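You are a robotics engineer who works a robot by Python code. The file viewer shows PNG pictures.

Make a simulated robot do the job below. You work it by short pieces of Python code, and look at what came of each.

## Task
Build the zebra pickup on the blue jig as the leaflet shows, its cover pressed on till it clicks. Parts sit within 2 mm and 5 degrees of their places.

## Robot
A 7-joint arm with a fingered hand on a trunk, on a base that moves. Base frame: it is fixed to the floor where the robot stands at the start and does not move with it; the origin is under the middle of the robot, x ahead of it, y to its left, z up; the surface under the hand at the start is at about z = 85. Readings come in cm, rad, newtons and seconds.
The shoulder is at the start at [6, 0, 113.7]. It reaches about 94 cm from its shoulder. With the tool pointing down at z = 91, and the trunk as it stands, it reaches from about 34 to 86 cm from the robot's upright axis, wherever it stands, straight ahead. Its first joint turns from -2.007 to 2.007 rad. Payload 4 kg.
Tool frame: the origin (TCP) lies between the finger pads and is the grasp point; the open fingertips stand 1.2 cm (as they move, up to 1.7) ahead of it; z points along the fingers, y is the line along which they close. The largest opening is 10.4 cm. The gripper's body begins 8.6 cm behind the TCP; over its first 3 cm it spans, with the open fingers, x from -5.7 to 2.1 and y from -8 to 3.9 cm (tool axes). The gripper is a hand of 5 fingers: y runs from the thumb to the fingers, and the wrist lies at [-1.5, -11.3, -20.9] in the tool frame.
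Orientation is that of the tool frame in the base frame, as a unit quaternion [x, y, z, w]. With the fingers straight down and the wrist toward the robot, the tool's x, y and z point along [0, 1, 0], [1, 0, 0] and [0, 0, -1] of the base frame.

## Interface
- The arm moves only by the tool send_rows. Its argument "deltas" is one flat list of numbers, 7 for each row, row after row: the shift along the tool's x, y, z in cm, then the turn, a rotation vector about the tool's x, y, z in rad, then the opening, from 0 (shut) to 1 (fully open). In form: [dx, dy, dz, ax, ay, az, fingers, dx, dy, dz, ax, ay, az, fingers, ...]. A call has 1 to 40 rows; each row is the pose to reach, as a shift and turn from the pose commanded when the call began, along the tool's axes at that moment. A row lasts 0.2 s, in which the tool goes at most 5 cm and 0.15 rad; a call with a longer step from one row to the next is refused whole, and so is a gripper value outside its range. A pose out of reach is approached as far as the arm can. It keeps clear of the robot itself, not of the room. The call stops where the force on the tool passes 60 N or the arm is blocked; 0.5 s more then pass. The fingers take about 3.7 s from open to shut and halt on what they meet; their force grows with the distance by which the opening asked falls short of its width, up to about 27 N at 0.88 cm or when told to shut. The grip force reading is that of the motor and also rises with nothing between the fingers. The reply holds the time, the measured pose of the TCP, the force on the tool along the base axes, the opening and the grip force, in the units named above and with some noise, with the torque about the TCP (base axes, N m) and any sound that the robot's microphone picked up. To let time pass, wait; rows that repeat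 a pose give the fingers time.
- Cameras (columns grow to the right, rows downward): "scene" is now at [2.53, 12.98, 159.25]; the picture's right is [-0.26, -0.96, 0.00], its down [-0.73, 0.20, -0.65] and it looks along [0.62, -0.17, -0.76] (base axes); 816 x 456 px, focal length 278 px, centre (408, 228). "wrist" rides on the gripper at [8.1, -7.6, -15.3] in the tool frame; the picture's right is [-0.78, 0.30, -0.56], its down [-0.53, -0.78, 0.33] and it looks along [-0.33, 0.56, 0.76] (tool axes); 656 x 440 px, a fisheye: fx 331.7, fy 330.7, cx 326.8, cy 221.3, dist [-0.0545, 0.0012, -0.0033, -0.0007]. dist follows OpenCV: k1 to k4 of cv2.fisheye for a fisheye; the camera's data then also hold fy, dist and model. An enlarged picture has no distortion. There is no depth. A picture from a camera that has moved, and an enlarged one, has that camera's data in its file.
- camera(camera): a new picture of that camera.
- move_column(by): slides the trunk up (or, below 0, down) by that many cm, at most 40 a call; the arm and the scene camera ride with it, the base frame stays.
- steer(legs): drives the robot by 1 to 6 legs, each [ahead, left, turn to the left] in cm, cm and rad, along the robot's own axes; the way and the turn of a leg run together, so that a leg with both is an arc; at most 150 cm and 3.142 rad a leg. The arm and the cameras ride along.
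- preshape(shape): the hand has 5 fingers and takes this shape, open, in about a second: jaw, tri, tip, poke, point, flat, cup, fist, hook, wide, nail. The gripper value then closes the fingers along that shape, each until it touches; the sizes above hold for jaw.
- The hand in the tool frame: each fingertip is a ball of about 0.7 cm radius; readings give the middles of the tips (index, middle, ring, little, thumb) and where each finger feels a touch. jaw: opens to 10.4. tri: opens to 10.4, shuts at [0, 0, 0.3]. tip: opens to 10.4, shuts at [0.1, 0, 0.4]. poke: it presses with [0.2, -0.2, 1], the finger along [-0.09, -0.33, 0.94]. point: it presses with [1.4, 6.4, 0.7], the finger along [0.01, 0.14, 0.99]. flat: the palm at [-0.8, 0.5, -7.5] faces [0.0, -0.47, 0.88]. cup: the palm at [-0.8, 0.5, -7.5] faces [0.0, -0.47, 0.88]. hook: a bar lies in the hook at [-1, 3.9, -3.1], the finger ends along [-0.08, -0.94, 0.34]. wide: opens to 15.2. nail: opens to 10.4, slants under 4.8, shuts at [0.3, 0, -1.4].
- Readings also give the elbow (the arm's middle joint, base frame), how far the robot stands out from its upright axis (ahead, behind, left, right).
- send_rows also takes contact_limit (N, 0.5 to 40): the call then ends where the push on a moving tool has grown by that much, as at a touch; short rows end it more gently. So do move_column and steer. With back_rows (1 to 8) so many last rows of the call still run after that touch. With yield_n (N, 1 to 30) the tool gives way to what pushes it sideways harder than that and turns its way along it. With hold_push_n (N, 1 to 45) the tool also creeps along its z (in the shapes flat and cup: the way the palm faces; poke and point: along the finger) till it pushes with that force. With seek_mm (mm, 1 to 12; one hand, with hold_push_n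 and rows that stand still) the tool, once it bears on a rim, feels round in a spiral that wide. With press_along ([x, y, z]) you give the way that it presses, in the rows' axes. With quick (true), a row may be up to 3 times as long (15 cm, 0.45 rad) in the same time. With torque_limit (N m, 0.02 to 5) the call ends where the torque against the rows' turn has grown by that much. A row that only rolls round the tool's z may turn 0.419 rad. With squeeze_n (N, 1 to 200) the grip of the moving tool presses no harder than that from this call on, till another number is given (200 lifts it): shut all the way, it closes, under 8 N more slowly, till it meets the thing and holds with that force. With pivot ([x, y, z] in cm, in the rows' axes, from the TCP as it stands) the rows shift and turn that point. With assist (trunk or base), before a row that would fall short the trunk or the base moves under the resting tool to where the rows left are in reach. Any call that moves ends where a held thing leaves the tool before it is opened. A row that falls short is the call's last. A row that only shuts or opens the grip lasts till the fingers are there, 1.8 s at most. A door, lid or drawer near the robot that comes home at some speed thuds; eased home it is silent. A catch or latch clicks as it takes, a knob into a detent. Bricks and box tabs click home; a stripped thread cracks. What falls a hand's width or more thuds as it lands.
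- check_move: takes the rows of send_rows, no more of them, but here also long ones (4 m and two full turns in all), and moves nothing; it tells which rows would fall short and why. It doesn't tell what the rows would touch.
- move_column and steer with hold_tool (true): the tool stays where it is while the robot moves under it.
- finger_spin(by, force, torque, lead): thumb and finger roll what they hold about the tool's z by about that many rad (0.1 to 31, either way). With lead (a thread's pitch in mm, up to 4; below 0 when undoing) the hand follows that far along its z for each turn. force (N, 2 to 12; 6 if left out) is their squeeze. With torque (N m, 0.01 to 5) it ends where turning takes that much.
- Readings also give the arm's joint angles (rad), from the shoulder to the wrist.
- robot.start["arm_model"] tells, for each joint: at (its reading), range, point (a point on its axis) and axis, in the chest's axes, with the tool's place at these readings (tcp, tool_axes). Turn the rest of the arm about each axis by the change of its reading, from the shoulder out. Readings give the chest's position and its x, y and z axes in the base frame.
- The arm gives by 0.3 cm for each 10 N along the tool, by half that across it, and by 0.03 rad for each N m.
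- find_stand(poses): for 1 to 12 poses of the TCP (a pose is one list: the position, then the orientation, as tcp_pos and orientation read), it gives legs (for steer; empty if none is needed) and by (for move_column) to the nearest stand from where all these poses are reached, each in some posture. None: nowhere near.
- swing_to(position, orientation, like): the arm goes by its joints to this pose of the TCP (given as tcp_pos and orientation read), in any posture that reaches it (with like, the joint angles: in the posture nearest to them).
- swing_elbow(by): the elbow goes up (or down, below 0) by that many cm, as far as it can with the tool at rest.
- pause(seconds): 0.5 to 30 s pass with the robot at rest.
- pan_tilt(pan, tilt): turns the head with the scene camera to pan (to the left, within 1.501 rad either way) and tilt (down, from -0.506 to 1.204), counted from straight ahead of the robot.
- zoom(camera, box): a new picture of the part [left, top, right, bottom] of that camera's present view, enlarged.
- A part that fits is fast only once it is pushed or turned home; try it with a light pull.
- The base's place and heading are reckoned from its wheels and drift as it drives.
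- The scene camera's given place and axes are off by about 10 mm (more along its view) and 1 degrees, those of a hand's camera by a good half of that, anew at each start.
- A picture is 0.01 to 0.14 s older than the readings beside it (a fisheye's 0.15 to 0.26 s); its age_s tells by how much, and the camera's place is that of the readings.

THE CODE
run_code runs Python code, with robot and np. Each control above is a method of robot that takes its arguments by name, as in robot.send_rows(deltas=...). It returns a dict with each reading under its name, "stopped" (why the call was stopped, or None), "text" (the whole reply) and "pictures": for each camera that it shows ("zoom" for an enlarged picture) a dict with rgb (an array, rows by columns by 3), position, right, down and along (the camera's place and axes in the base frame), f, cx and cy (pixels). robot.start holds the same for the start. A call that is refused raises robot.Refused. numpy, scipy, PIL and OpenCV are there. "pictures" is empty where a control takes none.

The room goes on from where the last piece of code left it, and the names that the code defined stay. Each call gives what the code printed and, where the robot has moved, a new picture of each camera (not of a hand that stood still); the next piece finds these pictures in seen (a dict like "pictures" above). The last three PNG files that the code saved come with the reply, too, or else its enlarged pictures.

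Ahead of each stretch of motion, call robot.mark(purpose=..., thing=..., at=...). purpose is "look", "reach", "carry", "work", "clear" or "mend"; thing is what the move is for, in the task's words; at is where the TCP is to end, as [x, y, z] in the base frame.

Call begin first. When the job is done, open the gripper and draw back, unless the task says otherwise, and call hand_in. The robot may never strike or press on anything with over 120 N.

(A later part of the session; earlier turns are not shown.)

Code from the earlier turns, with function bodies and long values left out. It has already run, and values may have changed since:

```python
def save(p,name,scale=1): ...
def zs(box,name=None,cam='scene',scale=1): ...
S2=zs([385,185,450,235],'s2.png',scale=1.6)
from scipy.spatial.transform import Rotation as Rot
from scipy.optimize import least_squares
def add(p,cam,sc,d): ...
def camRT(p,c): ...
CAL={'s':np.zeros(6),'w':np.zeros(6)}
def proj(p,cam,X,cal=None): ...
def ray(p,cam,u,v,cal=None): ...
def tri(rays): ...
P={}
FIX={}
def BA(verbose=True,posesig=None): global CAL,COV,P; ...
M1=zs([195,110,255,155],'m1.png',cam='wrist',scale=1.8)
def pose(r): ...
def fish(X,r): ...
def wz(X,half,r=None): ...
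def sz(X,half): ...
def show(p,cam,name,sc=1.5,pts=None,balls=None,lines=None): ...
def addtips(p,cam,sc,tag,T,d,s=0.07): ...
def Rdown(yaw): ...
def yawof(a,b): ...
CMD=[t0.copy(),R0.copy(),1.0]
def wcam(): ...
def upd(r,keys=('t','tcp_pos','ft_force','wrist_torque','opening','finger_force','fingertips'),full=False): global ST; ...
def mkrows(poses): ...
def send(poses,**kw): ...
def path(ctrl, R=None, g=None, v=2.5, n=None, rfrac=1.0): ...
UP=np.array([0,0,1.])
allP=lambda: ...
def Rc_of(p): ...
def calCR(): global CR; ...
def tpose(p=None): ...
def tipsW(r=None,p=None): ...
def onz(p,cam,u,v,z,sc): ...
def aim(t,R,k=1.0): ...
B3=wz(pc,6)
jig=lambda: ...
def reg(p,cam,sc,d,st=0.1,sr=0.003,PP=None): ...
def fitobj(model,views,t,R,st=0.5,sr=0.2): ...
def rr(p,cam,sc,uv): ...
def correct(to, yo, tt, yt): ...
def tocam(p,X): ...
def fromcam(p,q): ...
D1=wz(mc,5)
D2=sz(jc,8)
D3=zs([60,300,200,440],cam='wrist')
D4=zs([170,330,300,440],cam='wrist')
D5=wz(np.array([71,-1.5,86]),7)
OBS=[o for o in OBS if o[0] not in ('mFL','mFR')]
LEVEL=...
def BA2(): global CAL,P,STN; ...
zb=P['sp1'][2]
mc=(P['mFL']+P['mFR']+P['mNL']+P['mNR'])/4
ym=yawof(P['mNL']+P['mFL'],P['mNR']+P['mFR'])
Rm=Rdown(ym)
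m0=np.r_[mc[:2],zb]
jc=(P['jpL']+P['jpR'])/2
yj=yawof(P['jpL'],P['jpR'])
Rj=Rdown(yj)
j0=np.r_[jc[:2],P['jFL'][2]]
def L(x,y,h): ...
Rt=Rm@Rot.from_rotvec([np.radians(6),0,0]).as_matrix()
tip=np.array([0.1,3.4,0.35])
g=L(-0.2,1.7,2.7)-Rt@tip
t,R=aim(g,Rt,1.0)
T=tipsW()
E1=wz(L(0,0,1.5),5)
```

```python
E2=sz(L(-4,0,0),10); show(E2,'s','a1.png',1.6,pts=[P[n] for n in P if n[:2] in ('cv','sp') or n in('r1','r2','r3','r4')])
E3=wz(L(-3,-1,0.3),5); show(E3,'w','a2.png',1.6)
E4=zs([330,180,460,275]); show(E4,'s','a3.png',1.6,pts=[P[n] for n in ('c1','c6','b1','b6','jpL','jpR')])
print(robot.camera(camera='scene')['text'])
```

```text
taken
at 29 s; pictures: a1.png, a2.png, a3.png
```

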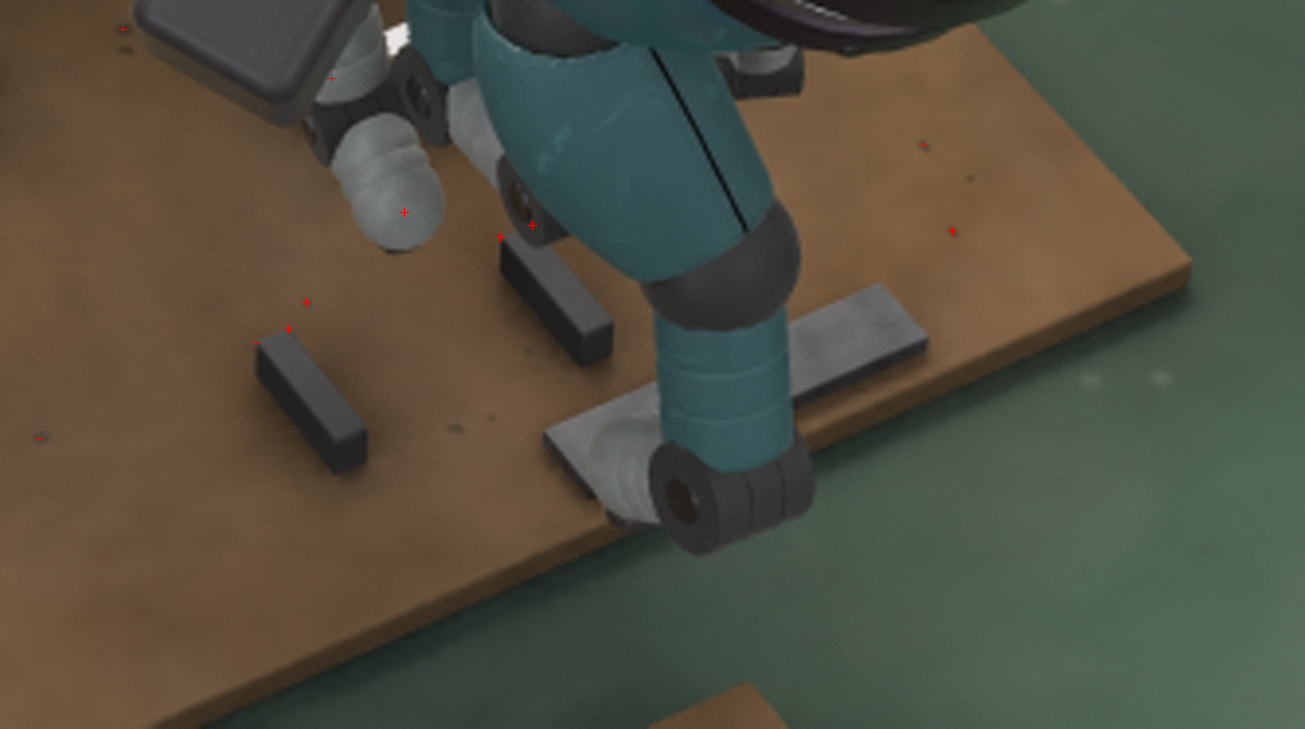

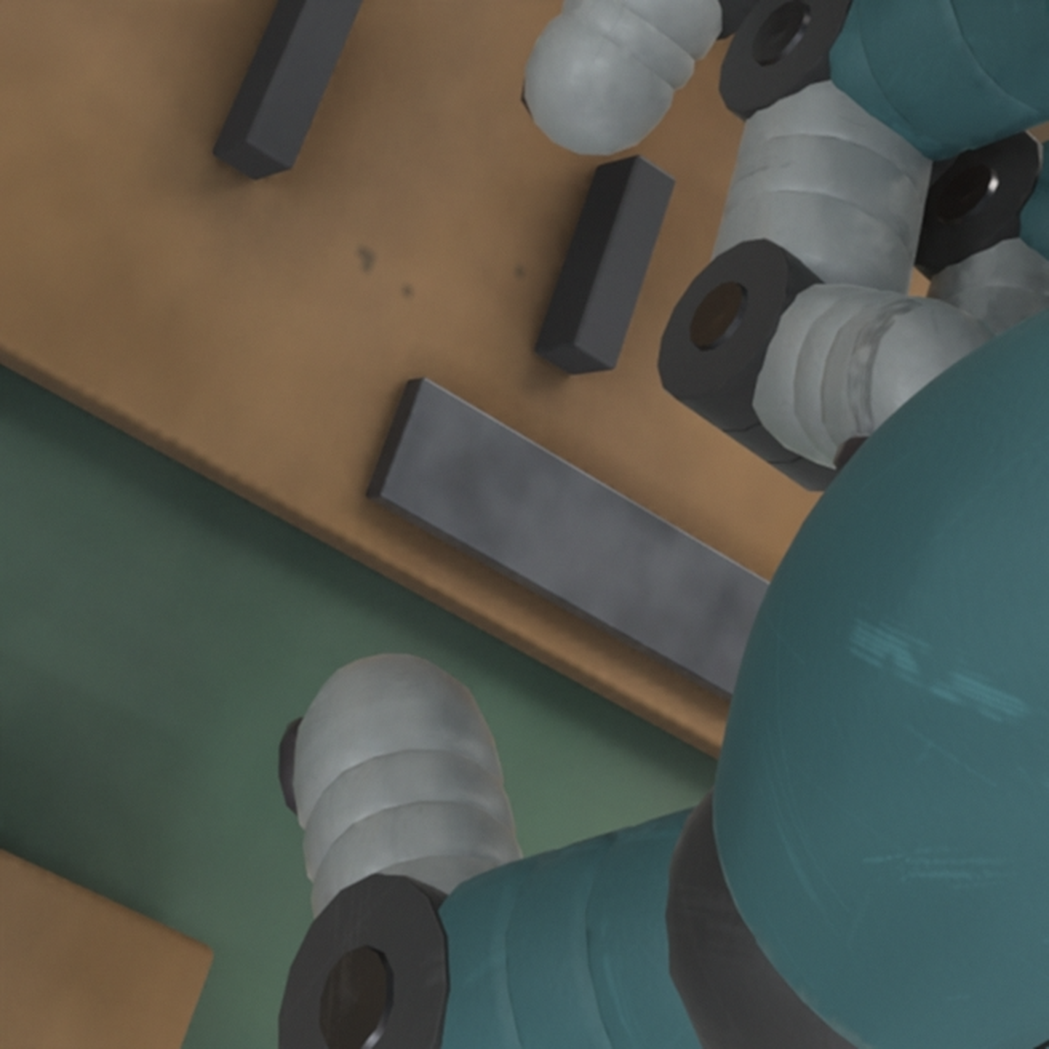

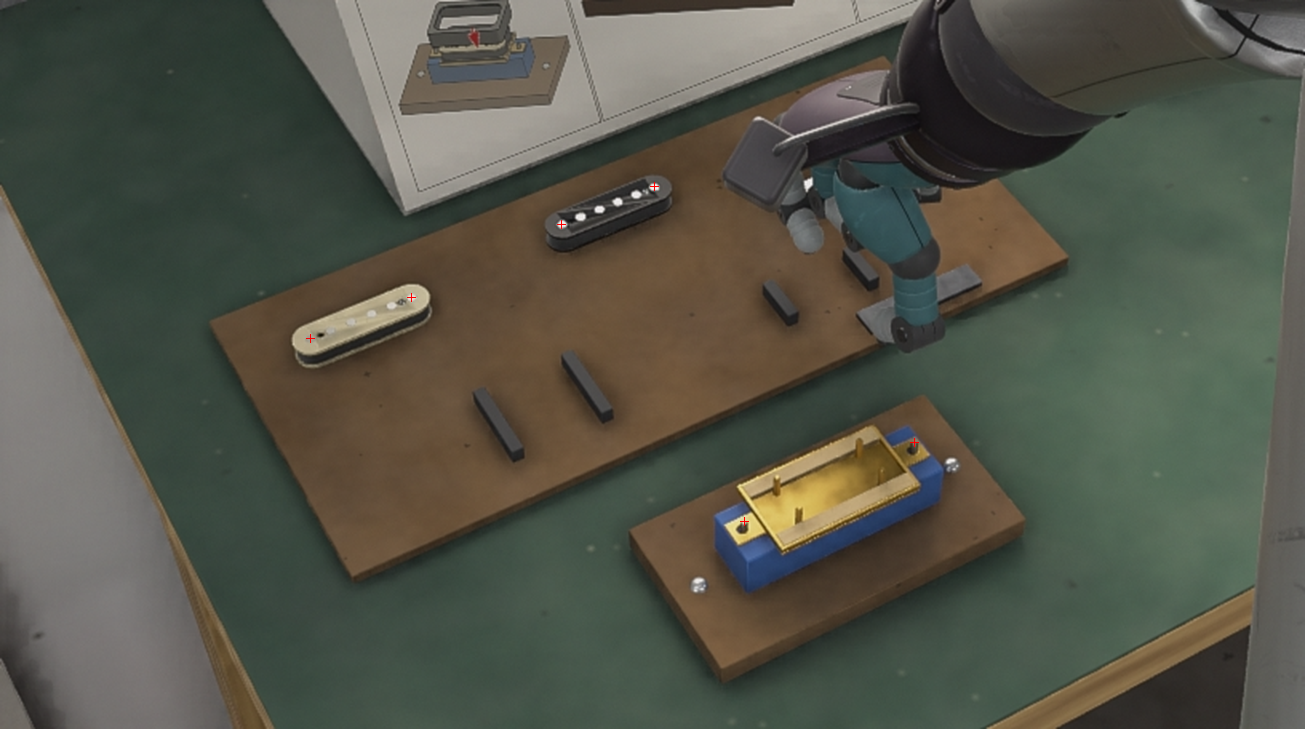

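```python
e1=reg(E1,'w',1.6,dict(sp3=(203,26),sp11=(568,236),r1=(475,218),r2=(516,247),r3=(773,418),r4=(809,443),r5=(752,624)))
e2=reg(E2,'s',1.6,dict(sp3=(40,438),sp7=(124,29),sp5=(924,146),sp6=(954,232),r1=(257,344),r2=(289,330)))
z=zb+0.31
Q=dict(FL=onz(e1,'w',568,633,z,1.6),NL=onz(e1,'w',524,750,z,1.6),Fe=onz(e1,'w',898,829,z,1.6),Ne=onz(e1,'w',862,936,z,1.6),sFL=onz(e2,'s',545,431,z,1.6),sFR=onz(e2,'s',881,283,z,1.6),sNR=onz(e2,'s',929,338,z,1.6))
for k,v in Q.items(): print(k,(v-m0)@Rm)
print('edge',(onz(e1,'w',700,906,zb,1.6)-m0)@Rm)
y2=(yawof(Q['FL'],Q['Fe'])+yawof(Q['sFL'],Q['sFR']))/2; R2=Rdown(y2)
m2=((Q['FL']+Q['NL'])/2-R2[:,0]*3.07)*0.6+0.4*(Q['sFL']+Q['sNR'])/2; m2[2]=zb
print(np.degrees([yawof(Q['FL'],Q['Fe']),yawof(Q['NL'],Q['Ne']),yawof(Q['sFL'],Q['sFR'])]),m2,(m2-m0)@Rm)
g=m2+UP*0.6-R2[:,0]*0.2
t,R=aim(g,R2,0.8)
robot.mark(purpose='reach',thing='magnet',at=[float(x) for x in g])
r=send(path([t+UP*2.8,t],R,0.2,n=9))
print(g,tpose()); T=tipsW(); print((T-m2)@R2)
G1=wz(m2+UP*0.5,4); show(G1,'w','a1.png',1.6,balls=T[[0,4]],pts=[m2+UP*0.31,P['r5']])
G2=sz(m2,8); show(G2,'s','a2.png',1.6,balls=T[[0,4]])
```

```text
reg w [ 0.004  0.059  0.013  0.001 -0.001  0.   ] res 0.7 0.46
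reg s [ 0.014 -0.007 -0.004 -0.     0.     0.   ] res 0.8 0.35
FL [-1.672 -0.546 -0.31 ]
NL [-1.674 -1.9   -0.31 ]
Fe [-6.617 -0.493 -0.31 ]
Ne [-6.54  -1.799 -0.31 ]
sFL [-1.685 -0.564 -0.31 ]
sFR [-7.817 -0.504 -0.31 ]
sNR [-7.824 -1.823 -0.31 ]
edge [-4.568 -2.327  0.   ]
[15.708 16.292 15.66 ] [ 65.162 -11.368  85.596] [-4.747 -1.192  0.   ]
{'stopped': None, 't': 30.9, 'tcp_pos': [65.32, -11.67, 86.26], 'ft_force': [0.7, -0.8, 0.3], 'wrist_torque': [-0.05, 0.0, 0.0], 'opening': 1.97, 'finger_force': 0.0, 'fingertips': [[0.19, 1.7, -1.36], [-0.95, -0.42, -4.68], [-2.54, -0.74, -5.56], [-3.74, -0.78, -6.21], [0.2, -1.79, -1.48]], "joints allow a turn about the tool's z of": [2.967, -1.745]}
[ 65.216 -11.561  86.196] (array([ 65.257, -11.553,  86.233]), array([[-0.275,  0.962,  0.001],
       [ 0.962,  0.275,  0.001],
       [ 0.001,  0.001, -1.   ]]))
[[-0.007  1.739 -1.999]
 [-1.159 -0.379 -5.316]
 [-2.751 -0.693 -6.195]
 [-3.951 -0.729 -6.844]
 [-0.013 -1.751 -2.115]]
at 31 s; pictures: scene, wrist, a1.png, a2.png
```

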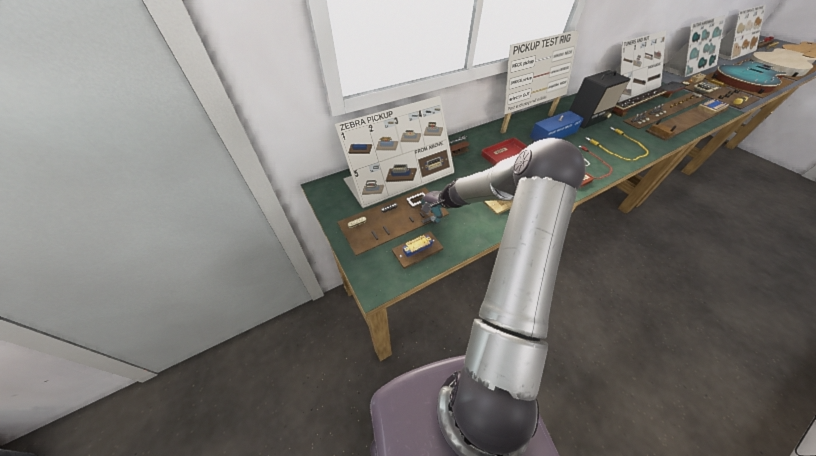

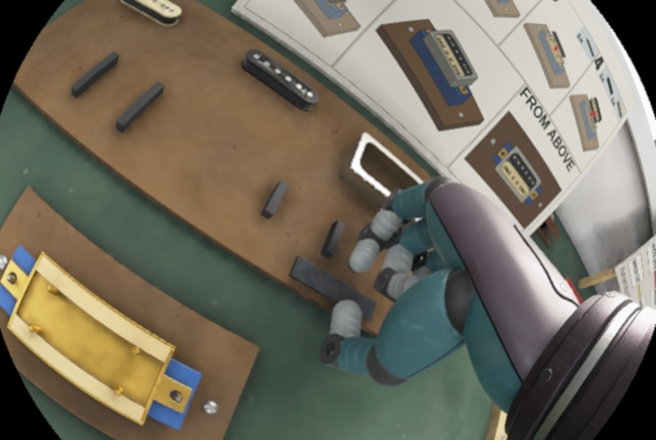

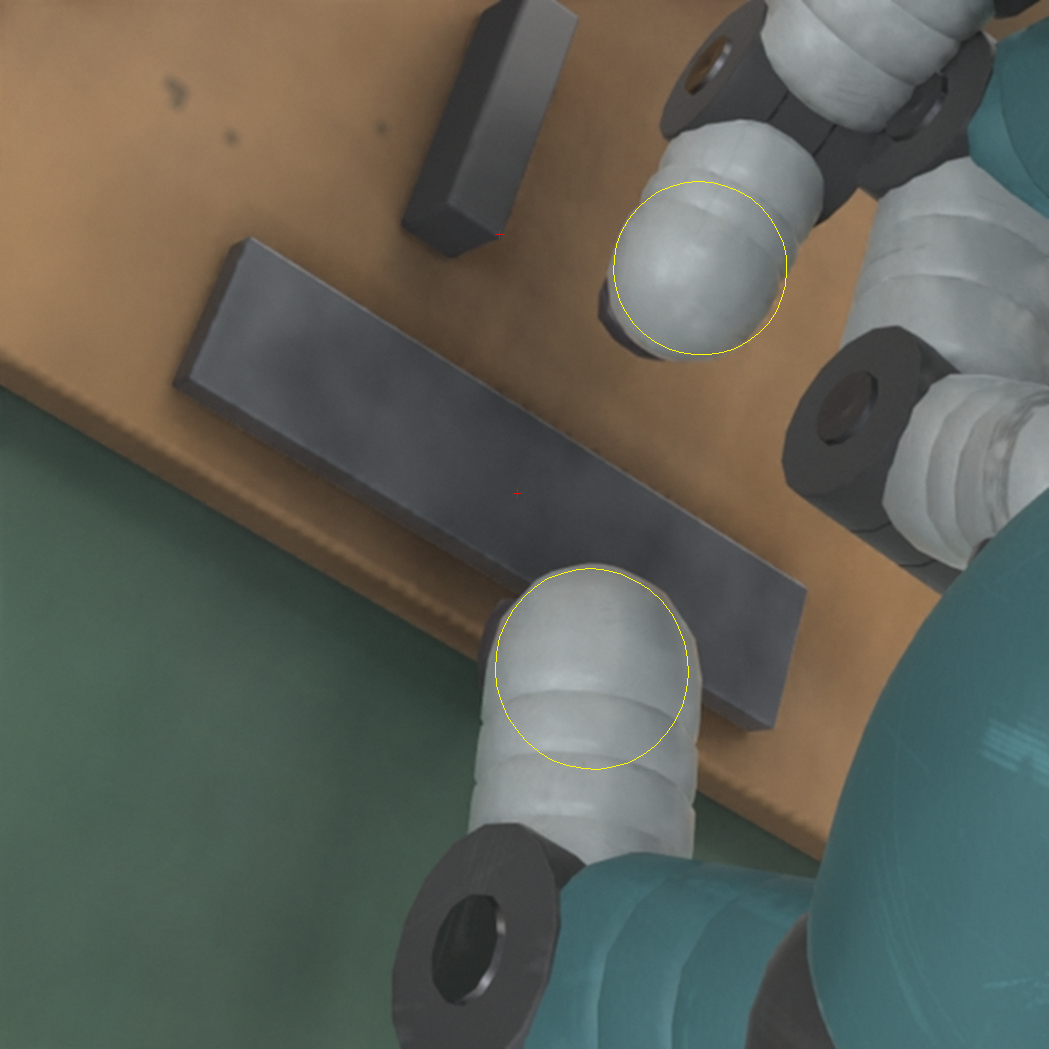

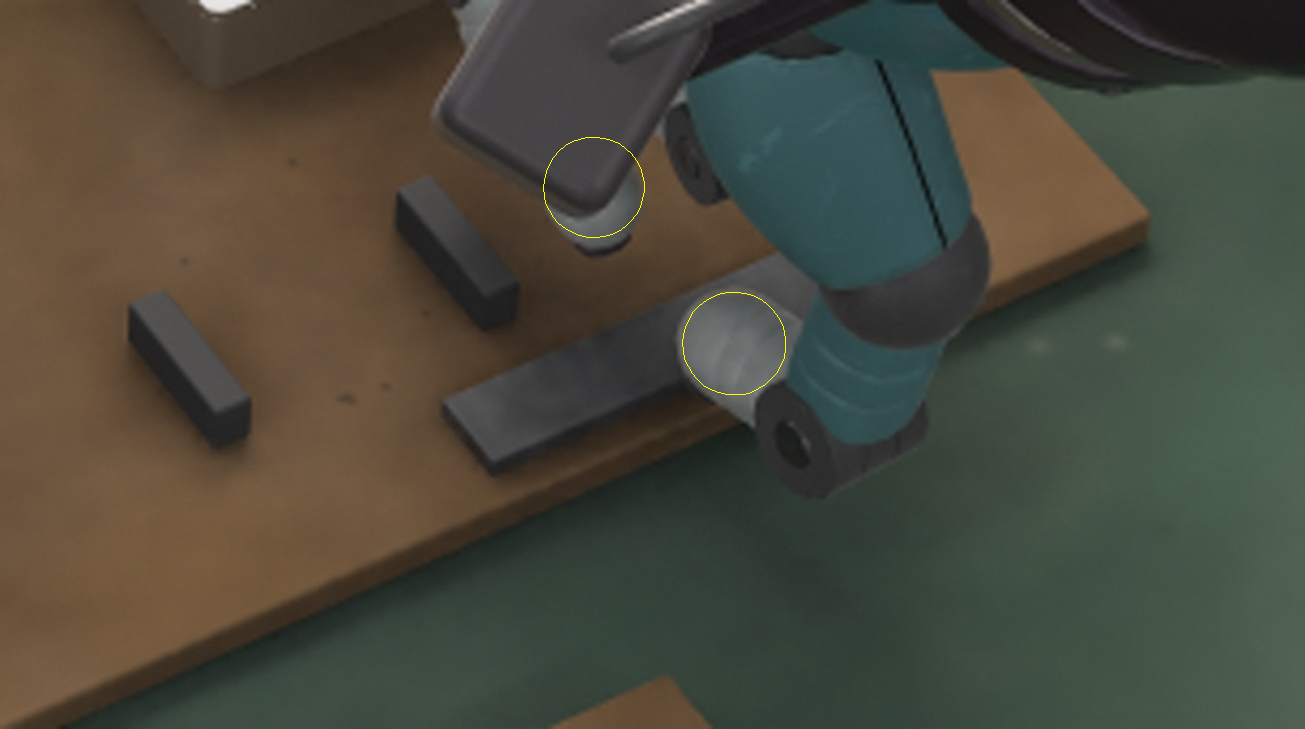

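```python
def onplane(p,cam,sc,uv,X0,n):
    o,d=rr(p,cam,sc,uv); return o+d*((X0-o)@n)/(d@n)
H1=wz(T[0]-UP*0.5,1.5); H2=wz(T[4]-UP*0.5,2)
show(H1,'w','a1.png',1.0,balls=T[[0]],lines=[[T[0]+R2@np.array([x,-y,0.85]) for x in (-.4,.4)] for y in (0,0.3,0.6)])
show(H2,'w','a2.png',1.0,balls=T[[4]],lines=[[T[4]+R2@np.array([x,y,0.85]) for x in (-.4,.4)] for y in (0,0.3,0.6)])
print((onplane(G1,'w',1.6,(622,343),T[0],R2[:,0])-T[0])@R2,(onplane(G2,'s',1.6,(605,254),T[0],R2[:,0])-T[0])@R2)
for uv in [(251,237),(191,381),(807,589),(774,727)]: print((onz(G1,'w',*uv,zb+0.31,1.6)-m2)@R2)
print((onz(G1,'w',400,590,zb,1.6)-m2)@R2)
```

```text
[ 0.    -0.503  0.823] [ 0.    -0.403  0.986]
[ 3.05   0.686 -0.31 ]
[ 3.041 -0.64  -0.31 ]
[-3.084  0.678 -0.31 ]
[-3.09  -0.609 -0.31 ]
[ 0.577 -1.119  0.   ]
at 31 s; pictures: a1.png, a2.png
```

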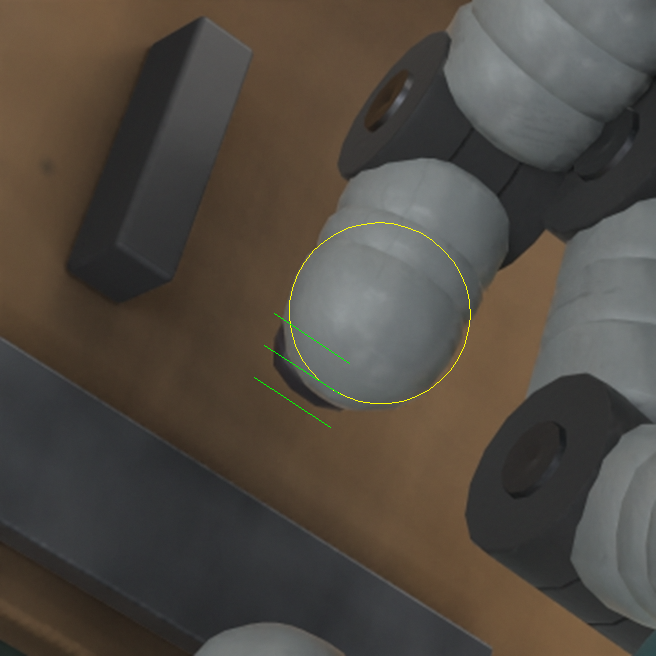

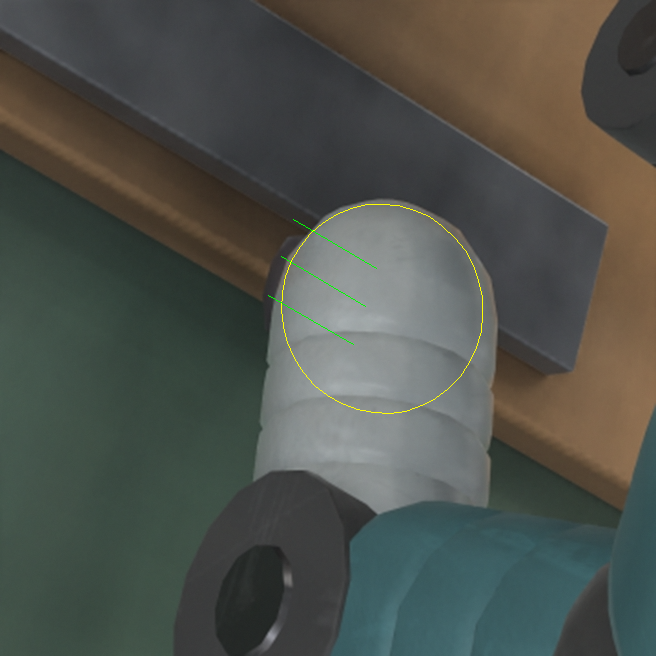

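```python
t=CMD[0]+R2[:,1]*0.14; R=CMD[1]
r=send([(t-UP*z,R,0.16) for z in (0.25,0.55,0.8,1.0,1.12,1.22,1.3,1.38,1.46)],contact_limit=2.0)
print(tpose()); T=tipsW(); print((T-m2)@R2)
G1=wz(m2+UP*0.5,4); show(G1,'w','a1.png',1.4)
G2=sz(m2,8); show(G2,'s','a2.png',1.3)
```

```text
{'stopped': "stopped in row 9: the force on the tool changed by as much as was asked; the commanded pose now lies on the row's line, as far along as the tool got", 't': 33.5, 'tcp_pos': [65.41, -11.59, 84.92], 'ft_force': [-0.5, -1.3, 2.0], 'wrist_torque': [0.0, -0.05, 0.0], 'opening': 1.74, 'finger_force': 0.1, 'fingertips': [[0.34, 1.6, -1.44], [-0.89, -0.45, -4.72], [-2.5, -0.75, -5.45], [-3.6, -0.83, -6.24], [0.24, -1.65, -1.47]], 'touch': [[0.61, 1.27, -0.72], None, None, None, None], "joints allow a turn about the tool's z of": [2.967, -1.745], 'stopped in row 9': "the force on the tool changed by as much as was asked; the commanded pose now lies on the row's line, as far along as the tool got"}
(array([ 65.479, -11.457,  84.881]), array([[-0.275,  0.962,  0.002],
       [ 0.962,  0.275,  0.002],
       [ 0.001,  0.003, -1.   ]]))
[[ 0.174  1.876 -0.729]
 [-1.069 -0.177 -4.002]
 [-2.681 -0.472 -4.73 ]
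 [-3.782 -0.549 -5.518]
 [ 0.06  -1.374 -0.75 ]]
at 34 s; pictures: scene, wrist, a1.png, a2.png
```

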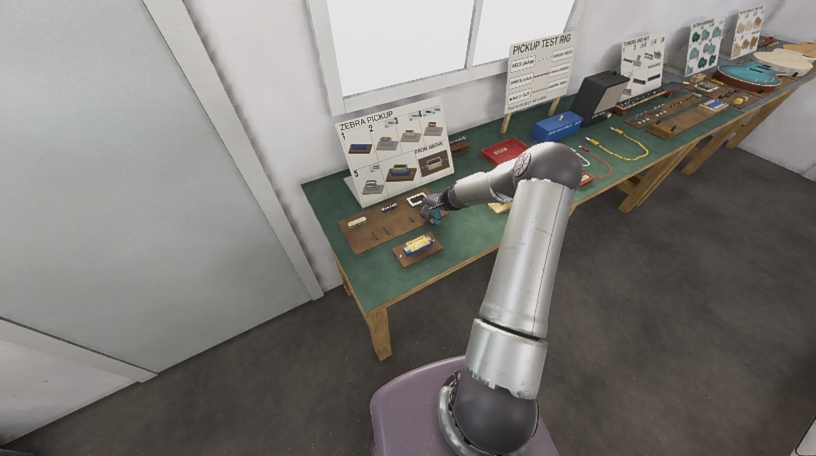

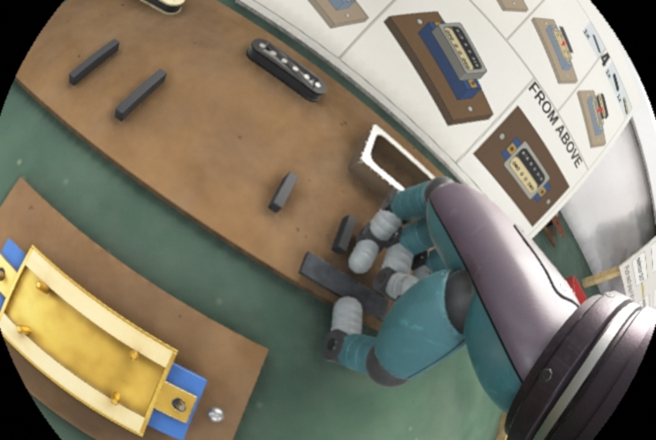

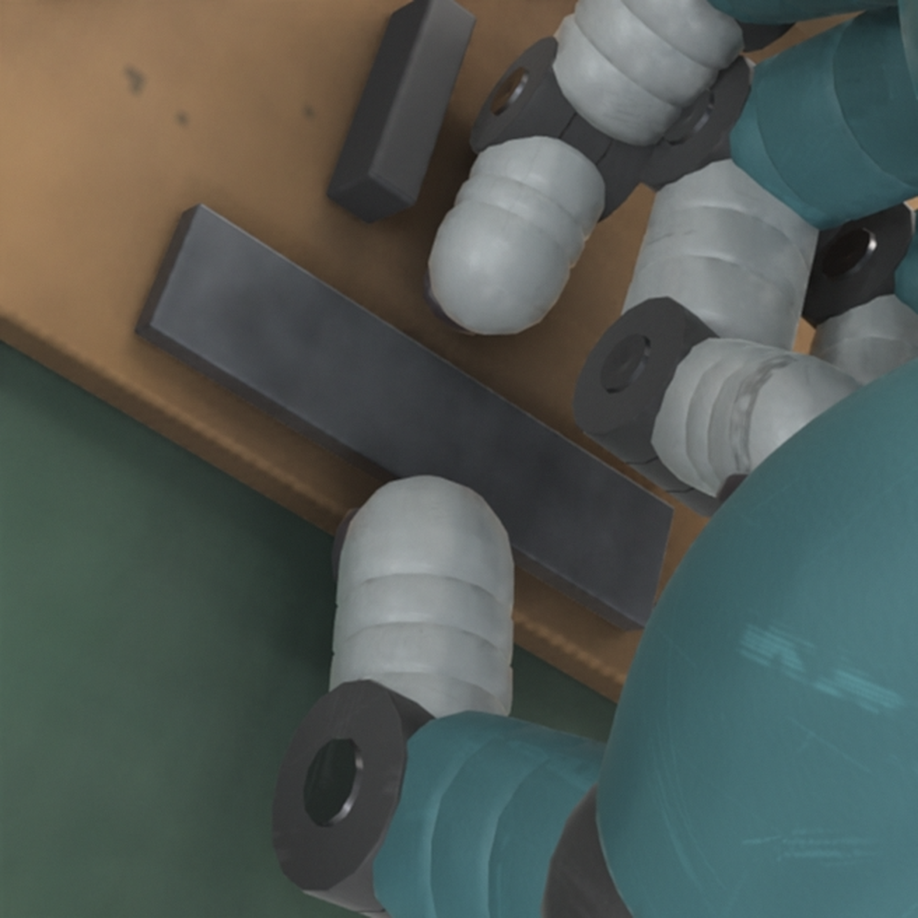

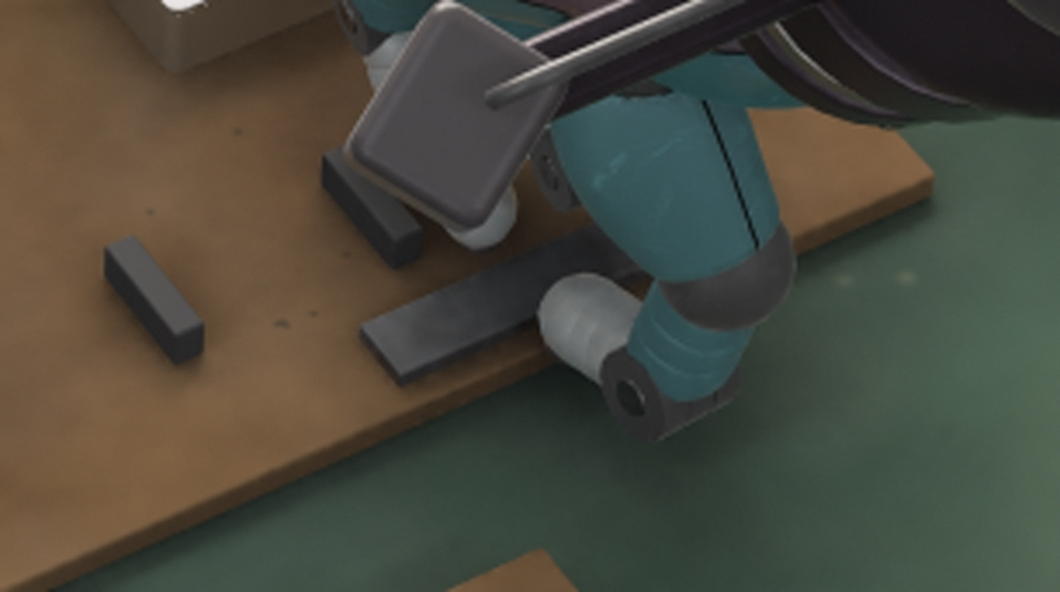

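```python
CMD[0],CMD[1]=tpose()
r=send([(CMD[0],CMD[1],0.0)]*3,squeeze_n=5,hold_push_n=3)
print(tpose()); T=tipsW(); print((T-m2)@R2)
G1=wz(m2+UP*0.5,4); show(G1,'w','a1.png',1.6)
G2=sz(m2,8); show(G2,'s','a2.png',1.3)
```

```text
{'stopped': None, 't': 35.0, 'tcp_pos': [65.38, -11.55, 84.94], 'ft_force': [-0.5, -1.2, 4.1], 'mean force': [0.7, -0.44, 2.16], 'wrist_torque': [0.0, 0.02, 0.02], 'opening': 0.93, 'finger_force': 5.0, 'fingertips': [[0.29, 1.11, -1.51], [-0.88, -0.44, -5.3], [-2.51, -0.74, -6.19], [-3.58, -0.61, -6.8], [0.3, -1.31, -1.51]], 'touch': [[0.09, 0.71, -0.8], None, None, None, [0.02, -0.77, -0.94]], "joints allow a turn about the tool's z of": [2.967, -1.745]}
(array([ 65.442, -11.409,  84.894]), array([[-0.275,  0.961,  0.002],
       [ 0.961,  0.275,  0.001],
       [ 0.001,  0.003, -1.   ]]))
[[ 0.179  1.363 -0.81 ]
 [-1.001 -0.19  -4.596]
 [-2.634 -0.484 -5.484]
 [-3.703 -0.35  -6.093]
 [ 0.177 -1.057 -0.804]]
at 35 s; pictures: scene, wrist, a1.png, a2.png
```

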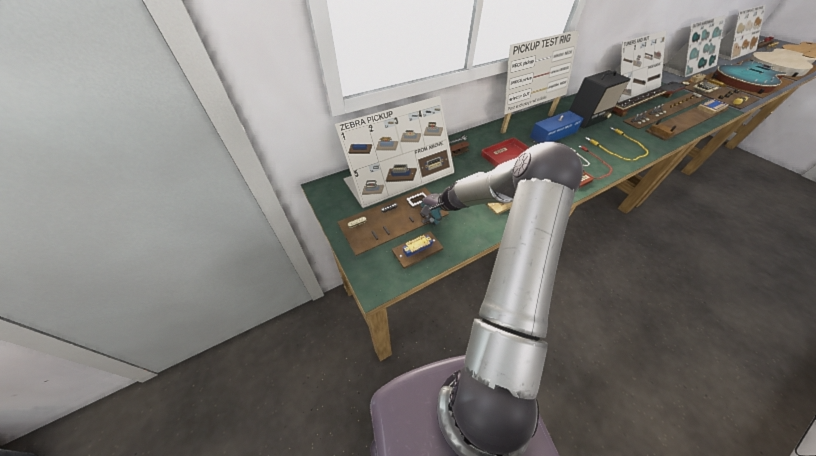

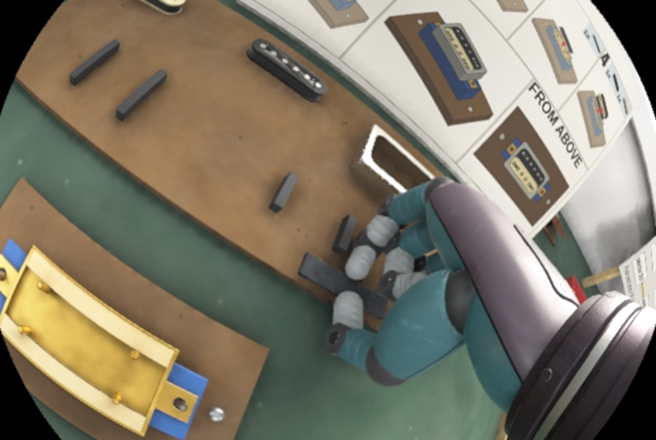

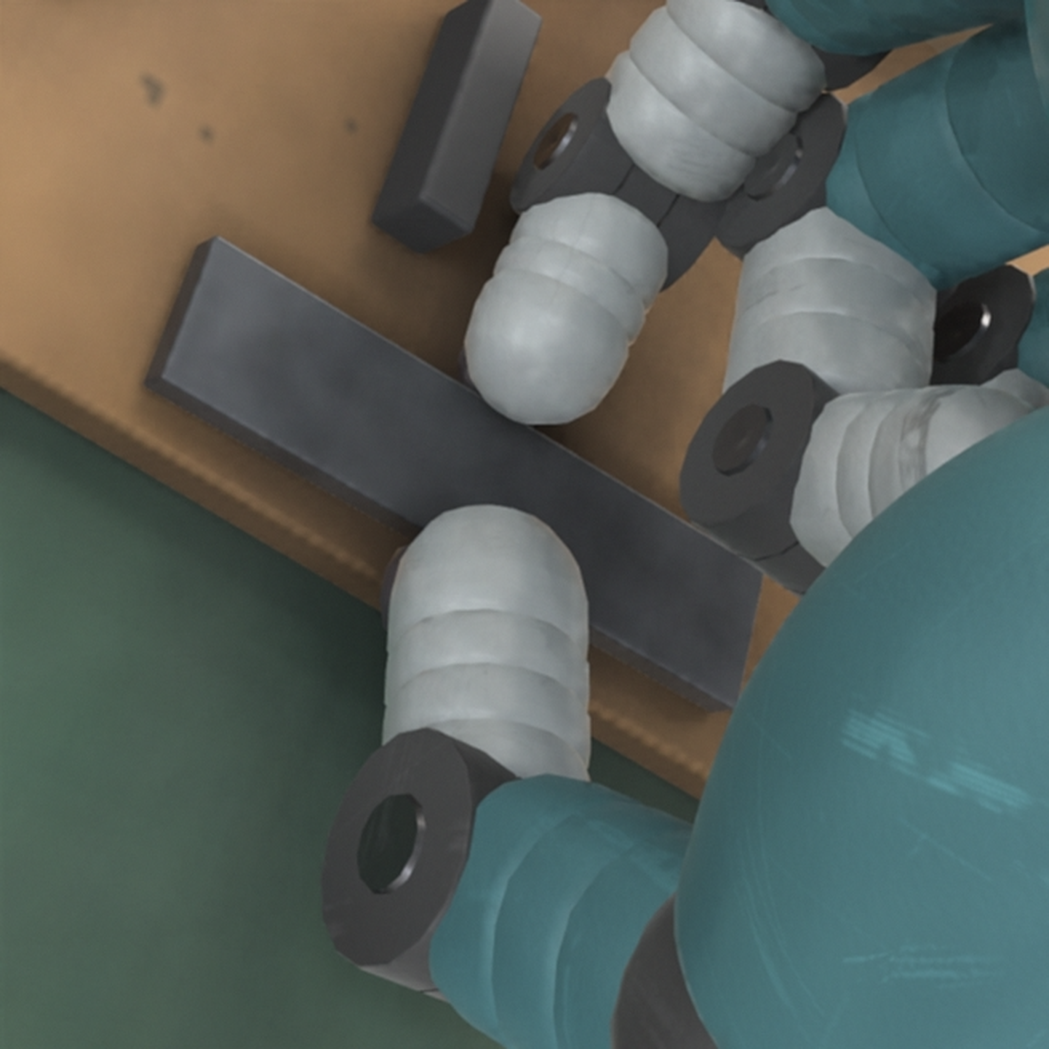

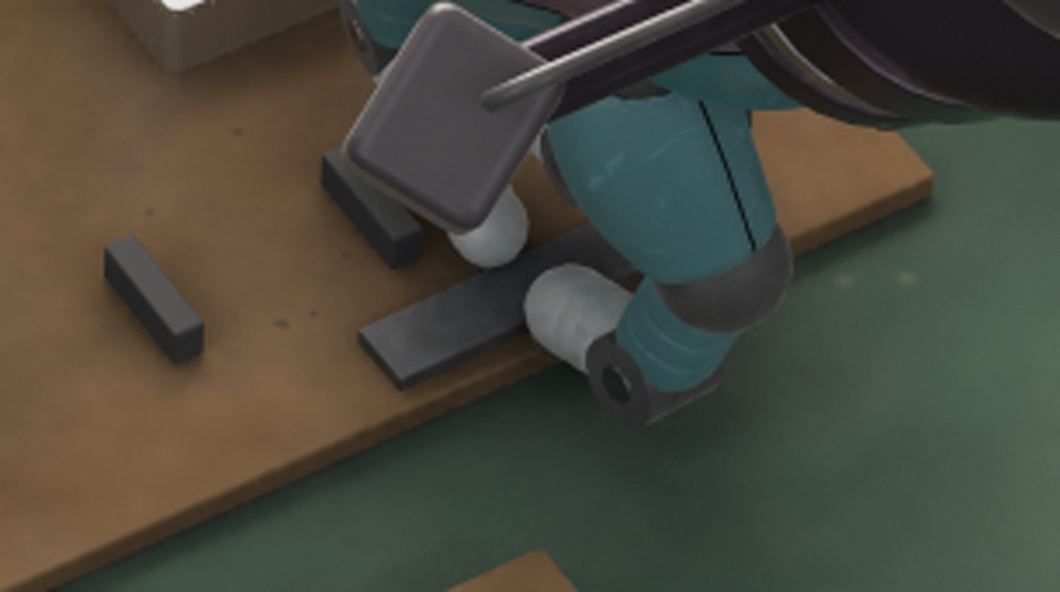

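```python
ta,Ra=tpose()
cs=np.array([onz(G1,'w',*uv,zb+0.31,1.6) for uv in [(218,236),(162,381),(739,706)]]); print((cs-ta)@Ra)
CMD[0],CMD[1]=ta,Ra
qc=np.mean([P[n] for n in ['q_pFL','q_pFR','q_pNL','q_pNR','q_rimFL','q_rimFR','q_rimNL','q_rimNR']],0); qc[2]=j0[2]; print((qc-j0)@Rj)
robot.mark(purpose='carry',thing='magnet',at=[float(x) for x in qc-UP*0.4])
r=send([(CMD[0]+UP*z,CMD[1],0.0) for z in (0.3,0.9,1.6,2.1)])
print(tpose())
G3=wz(m2+UP*2.4,4); show(G3,'w','a1.png',1.6,pts=(cs-ta)@Ra@tpose()[1].T+tpose()[0])
G4=sz(m2+UP*2,8); show(G4,'s','a2.png',1.3)
csT=(cs-ta)@Ra
```

```text
[[ 3.356  0.417 -1.009]
 [ 3.337 -0.915 -1.013]
 [-2.782 -0.73  -1.016]]
[0.049 0.024 0.   ]
{'stopped': None, 't': 36.4, 'tcp_pos': [65.42, -11.59, 86.94], 'ft_force': [-0.3, 0.0, 0.4], 'wrist_torque': [0.02, -0.01, 0.01], 'opening': 0.87, 'finger_force': 5.3, 'fingertips': [[0.29, 1.11, -1.51], [-0.83, -0.35, -5.74], [-2.48, -0.53, -6.39], [-3.72, -0.64, -6.9], [0.18, -1.45, -1.51]], 'touch': [[-0.02, 0.52, -0.78], None, None, None, [-0.12, -0.77, -0.82]], "joints allow a turn about the tool's z of": [2.967, -1.745]}
(array([ 65.299, -11.61 ,  86.782]), array([[-0.272,  0.962, -0.   ],
       [ 0.962,  0.272,  0.001],
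       [ 0.001,  0.   , -1.   ]]))
at 36 s; pictures: scene, wrist, a1.png, a2.png
```

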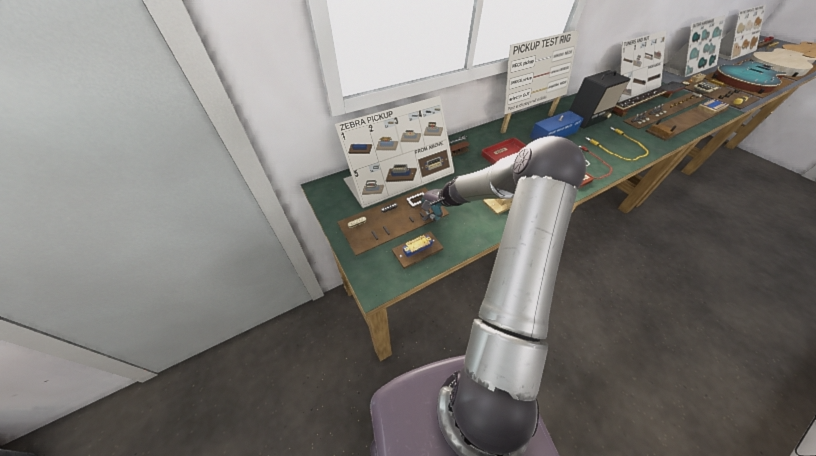

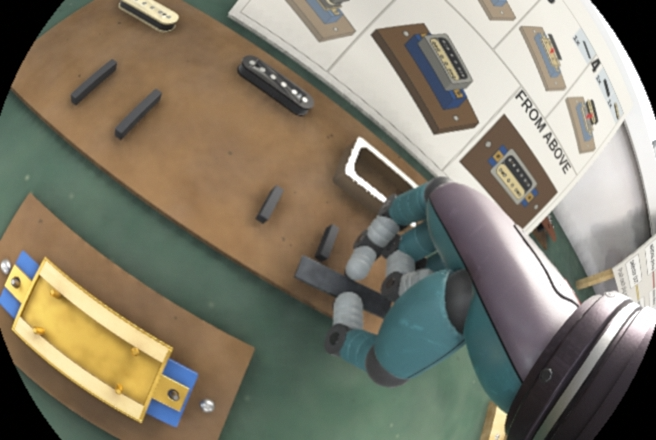

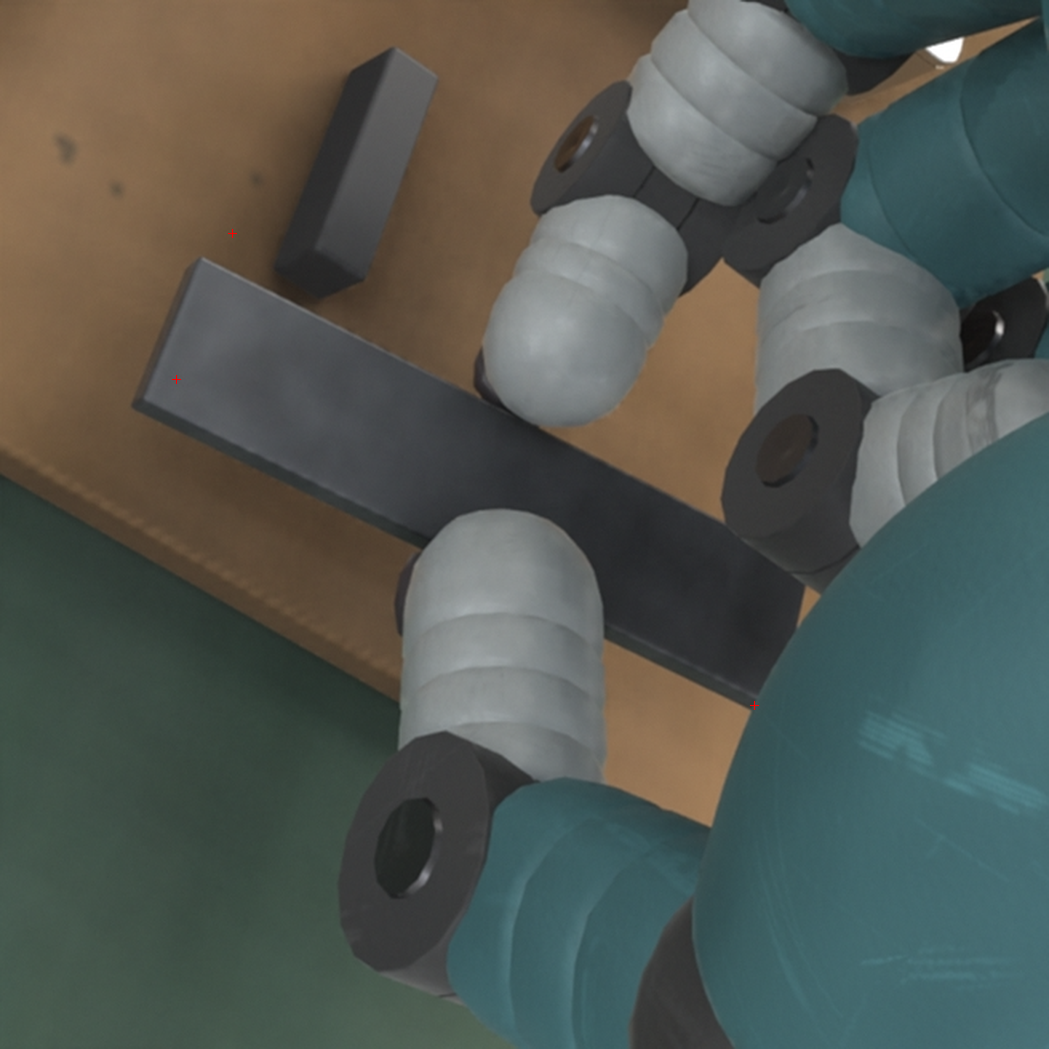

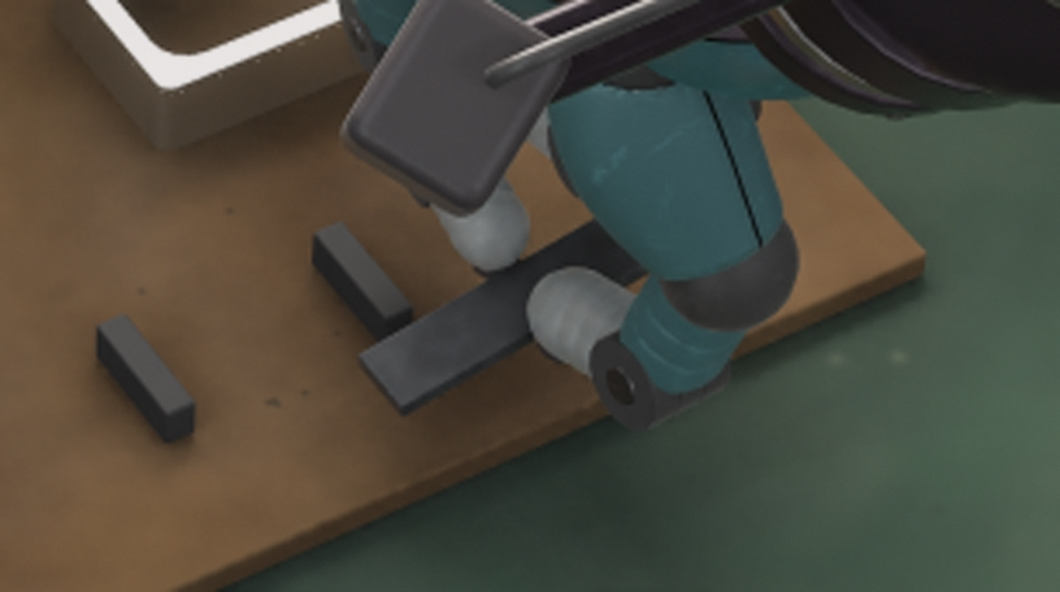

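```python
MAG=dict(FL=np.array([3.07,.655,0]),NL=np.array([3.07,-.655,0]),FR=np.array([-3.07,.655,0]),NR=np.array([-3.07,-.655,0]))
for k in list(MAG): MAG[k+'b']=MAG[k]+[0,0,0.31]
def fit2(model,views,t,R,st=(0.5,0.5,0.5),sr=(0.2,0.2,0.2)):
    def f(x):
        Rx=R@Rot.from_rotvec(x[3:]).as_matrix(); r=[x[:3]/st,x[3:]/sr]; W=lambda n:Rx@model[n]+t+R@x[:3]
        for p,cam,sc,w,d in views:
            for n,uv in d:
                uv=(np.array(uv)+.5)/sc
                if '-' in n:
                    a,b=[proj(p,cam,W(k)) for k in n.split('-')]; e=(b-a)/np.linalg.norm(b-a); r.append([w*((uv-a)[0]*e[1]-(uv-a)[1]*e[0])])
                else: r.append(w*(proj(p,cam,W(n))-uv))
        return np.concatenate(r)
    s=least_squares(f,np.zeros(6)); sd=np.sqrt(np.diag(np.linalg.inv(s.jac.T@s.jac)))
    print('fit',s.x[:3],'deg',np.degrees(s.x[3:]),'sd',sd[:3],np.degrees(sd[3:]),'res',s.fun[6:].round(1))
    return t+R@s.x[:3],R@Rot.from_rotvec(s.x[3:]).as_matrix()
ta,Ra=tpose()
to,Ro=fit2(MAG,[(G3,'w',1.6,1,[('FL',(203,257)),('NL',(145,403)),('NLb',(131,405)),('FL-FR',(700,511)),('NLb-NRb',(740,704)),('FR-NR',(800,610))])],ta+Ra@np.array([0.29,-0.2,-1.01]),Ra,st=(0.15,0.1,0.1))
to,Ro=fit2(MAG,[(G3,'w',1.6,1,[('FL',(203,257)),('NL',(145,403)),('NLb',(131,405)),('FL-FR',(700,511)),('NLb-NRb',(740,704)),('FR-NR',(800,610))]),(G4,'s',1.3,0.5,[('FL',(360,355)),('NLb',(404,415)),('FL-FR',(590,222)),('NLb-NRb',(640,278))])],ta+Ra@np.array([0.29,-0.2,-1.01]),Ra,st=(0.15,0.1,0.1))
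```

```text
fit [-0.018 -0.025  0.089] deg [-5.513 -7.713 -1.837] sd [0.036 0.033 0.069] [1.797 0.658 0.288] res [ 0.4 -0.8 -0.6 -1.1  0.2  1.9 -0.8  0.7  0.1]
fit [ 0.041 -0.073 -0.027] deg [-4.244 -6.936 -2.106] sd [0.03  0.028 0.057] [1.6   0.532 0.25 ] res [ 0.  -1.7 -0.  -1.3  0.1  2.1 -1.4  0.4 -0.   0.9  0.1  1.1  1.4  1.2  2.2]
at 36 s; pictures: none, as the robot has not moved
```

```python
inh=Ra.T@(to-ta); inR=Rot.from_rotvec(np.radians([-2,-7.2,-2.0])).as_matrix()
R=Rj@inR.T; g=qc+UP*2.3-R@inh
t,R=aim(g,R,0.6)
r=send(path([CMD[0]+UP*6,t+UP*2,t],R,v=1.3))
print(g,tpose())
ta,Ra=tpose(); to=ta+Ra@inh; Ro=Ra@inR
I1=wz(qc+UP*1.5+Rj[:,0],5.5); show(I1,'w','a1.png',1.8,pts=[to+Ro@MAG[k] for k in ('FL','NL','FR','NR')])
I2=sz(qc+UP,8); show(I2,'s','a2.png',1.6)
```

```text
{'stopped': None, 't': 39.3, 'tcp_pos': [53.97, -3.64, 89.71], 'ft_force': [0.4, -1.0, 0.5], 'wrist_torque': [0.0, -0.02, -0.01], 'opening': 0.87, 'finger_force': 5.2, 'fingertips': [[0.29, 1.11, -1.51], [-0.83, -0.35, -5.74], [-2.48, -0.53, -6.39], [-3.72, -0.64, -6.9], [0.18, -1.45, -1.51]], 'touch': [[-0.05, 0.49, -0.76], None, None, None, [-0.13, -0.81, -0.77]], "joints allow a turn about the tool's z of": [0.524, -3.316]}
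[53.811 -3.64  89.694] (array([53.75 , -3.588, 89.711]), array([[-0.231,  0.971, -0.064],
       [ 0.965,  0.237,  0.111],
       [ 0.123, -0.036, -0.992]]))
at 39 s; pictures: scene, wrist, a1.png, a2.png
```

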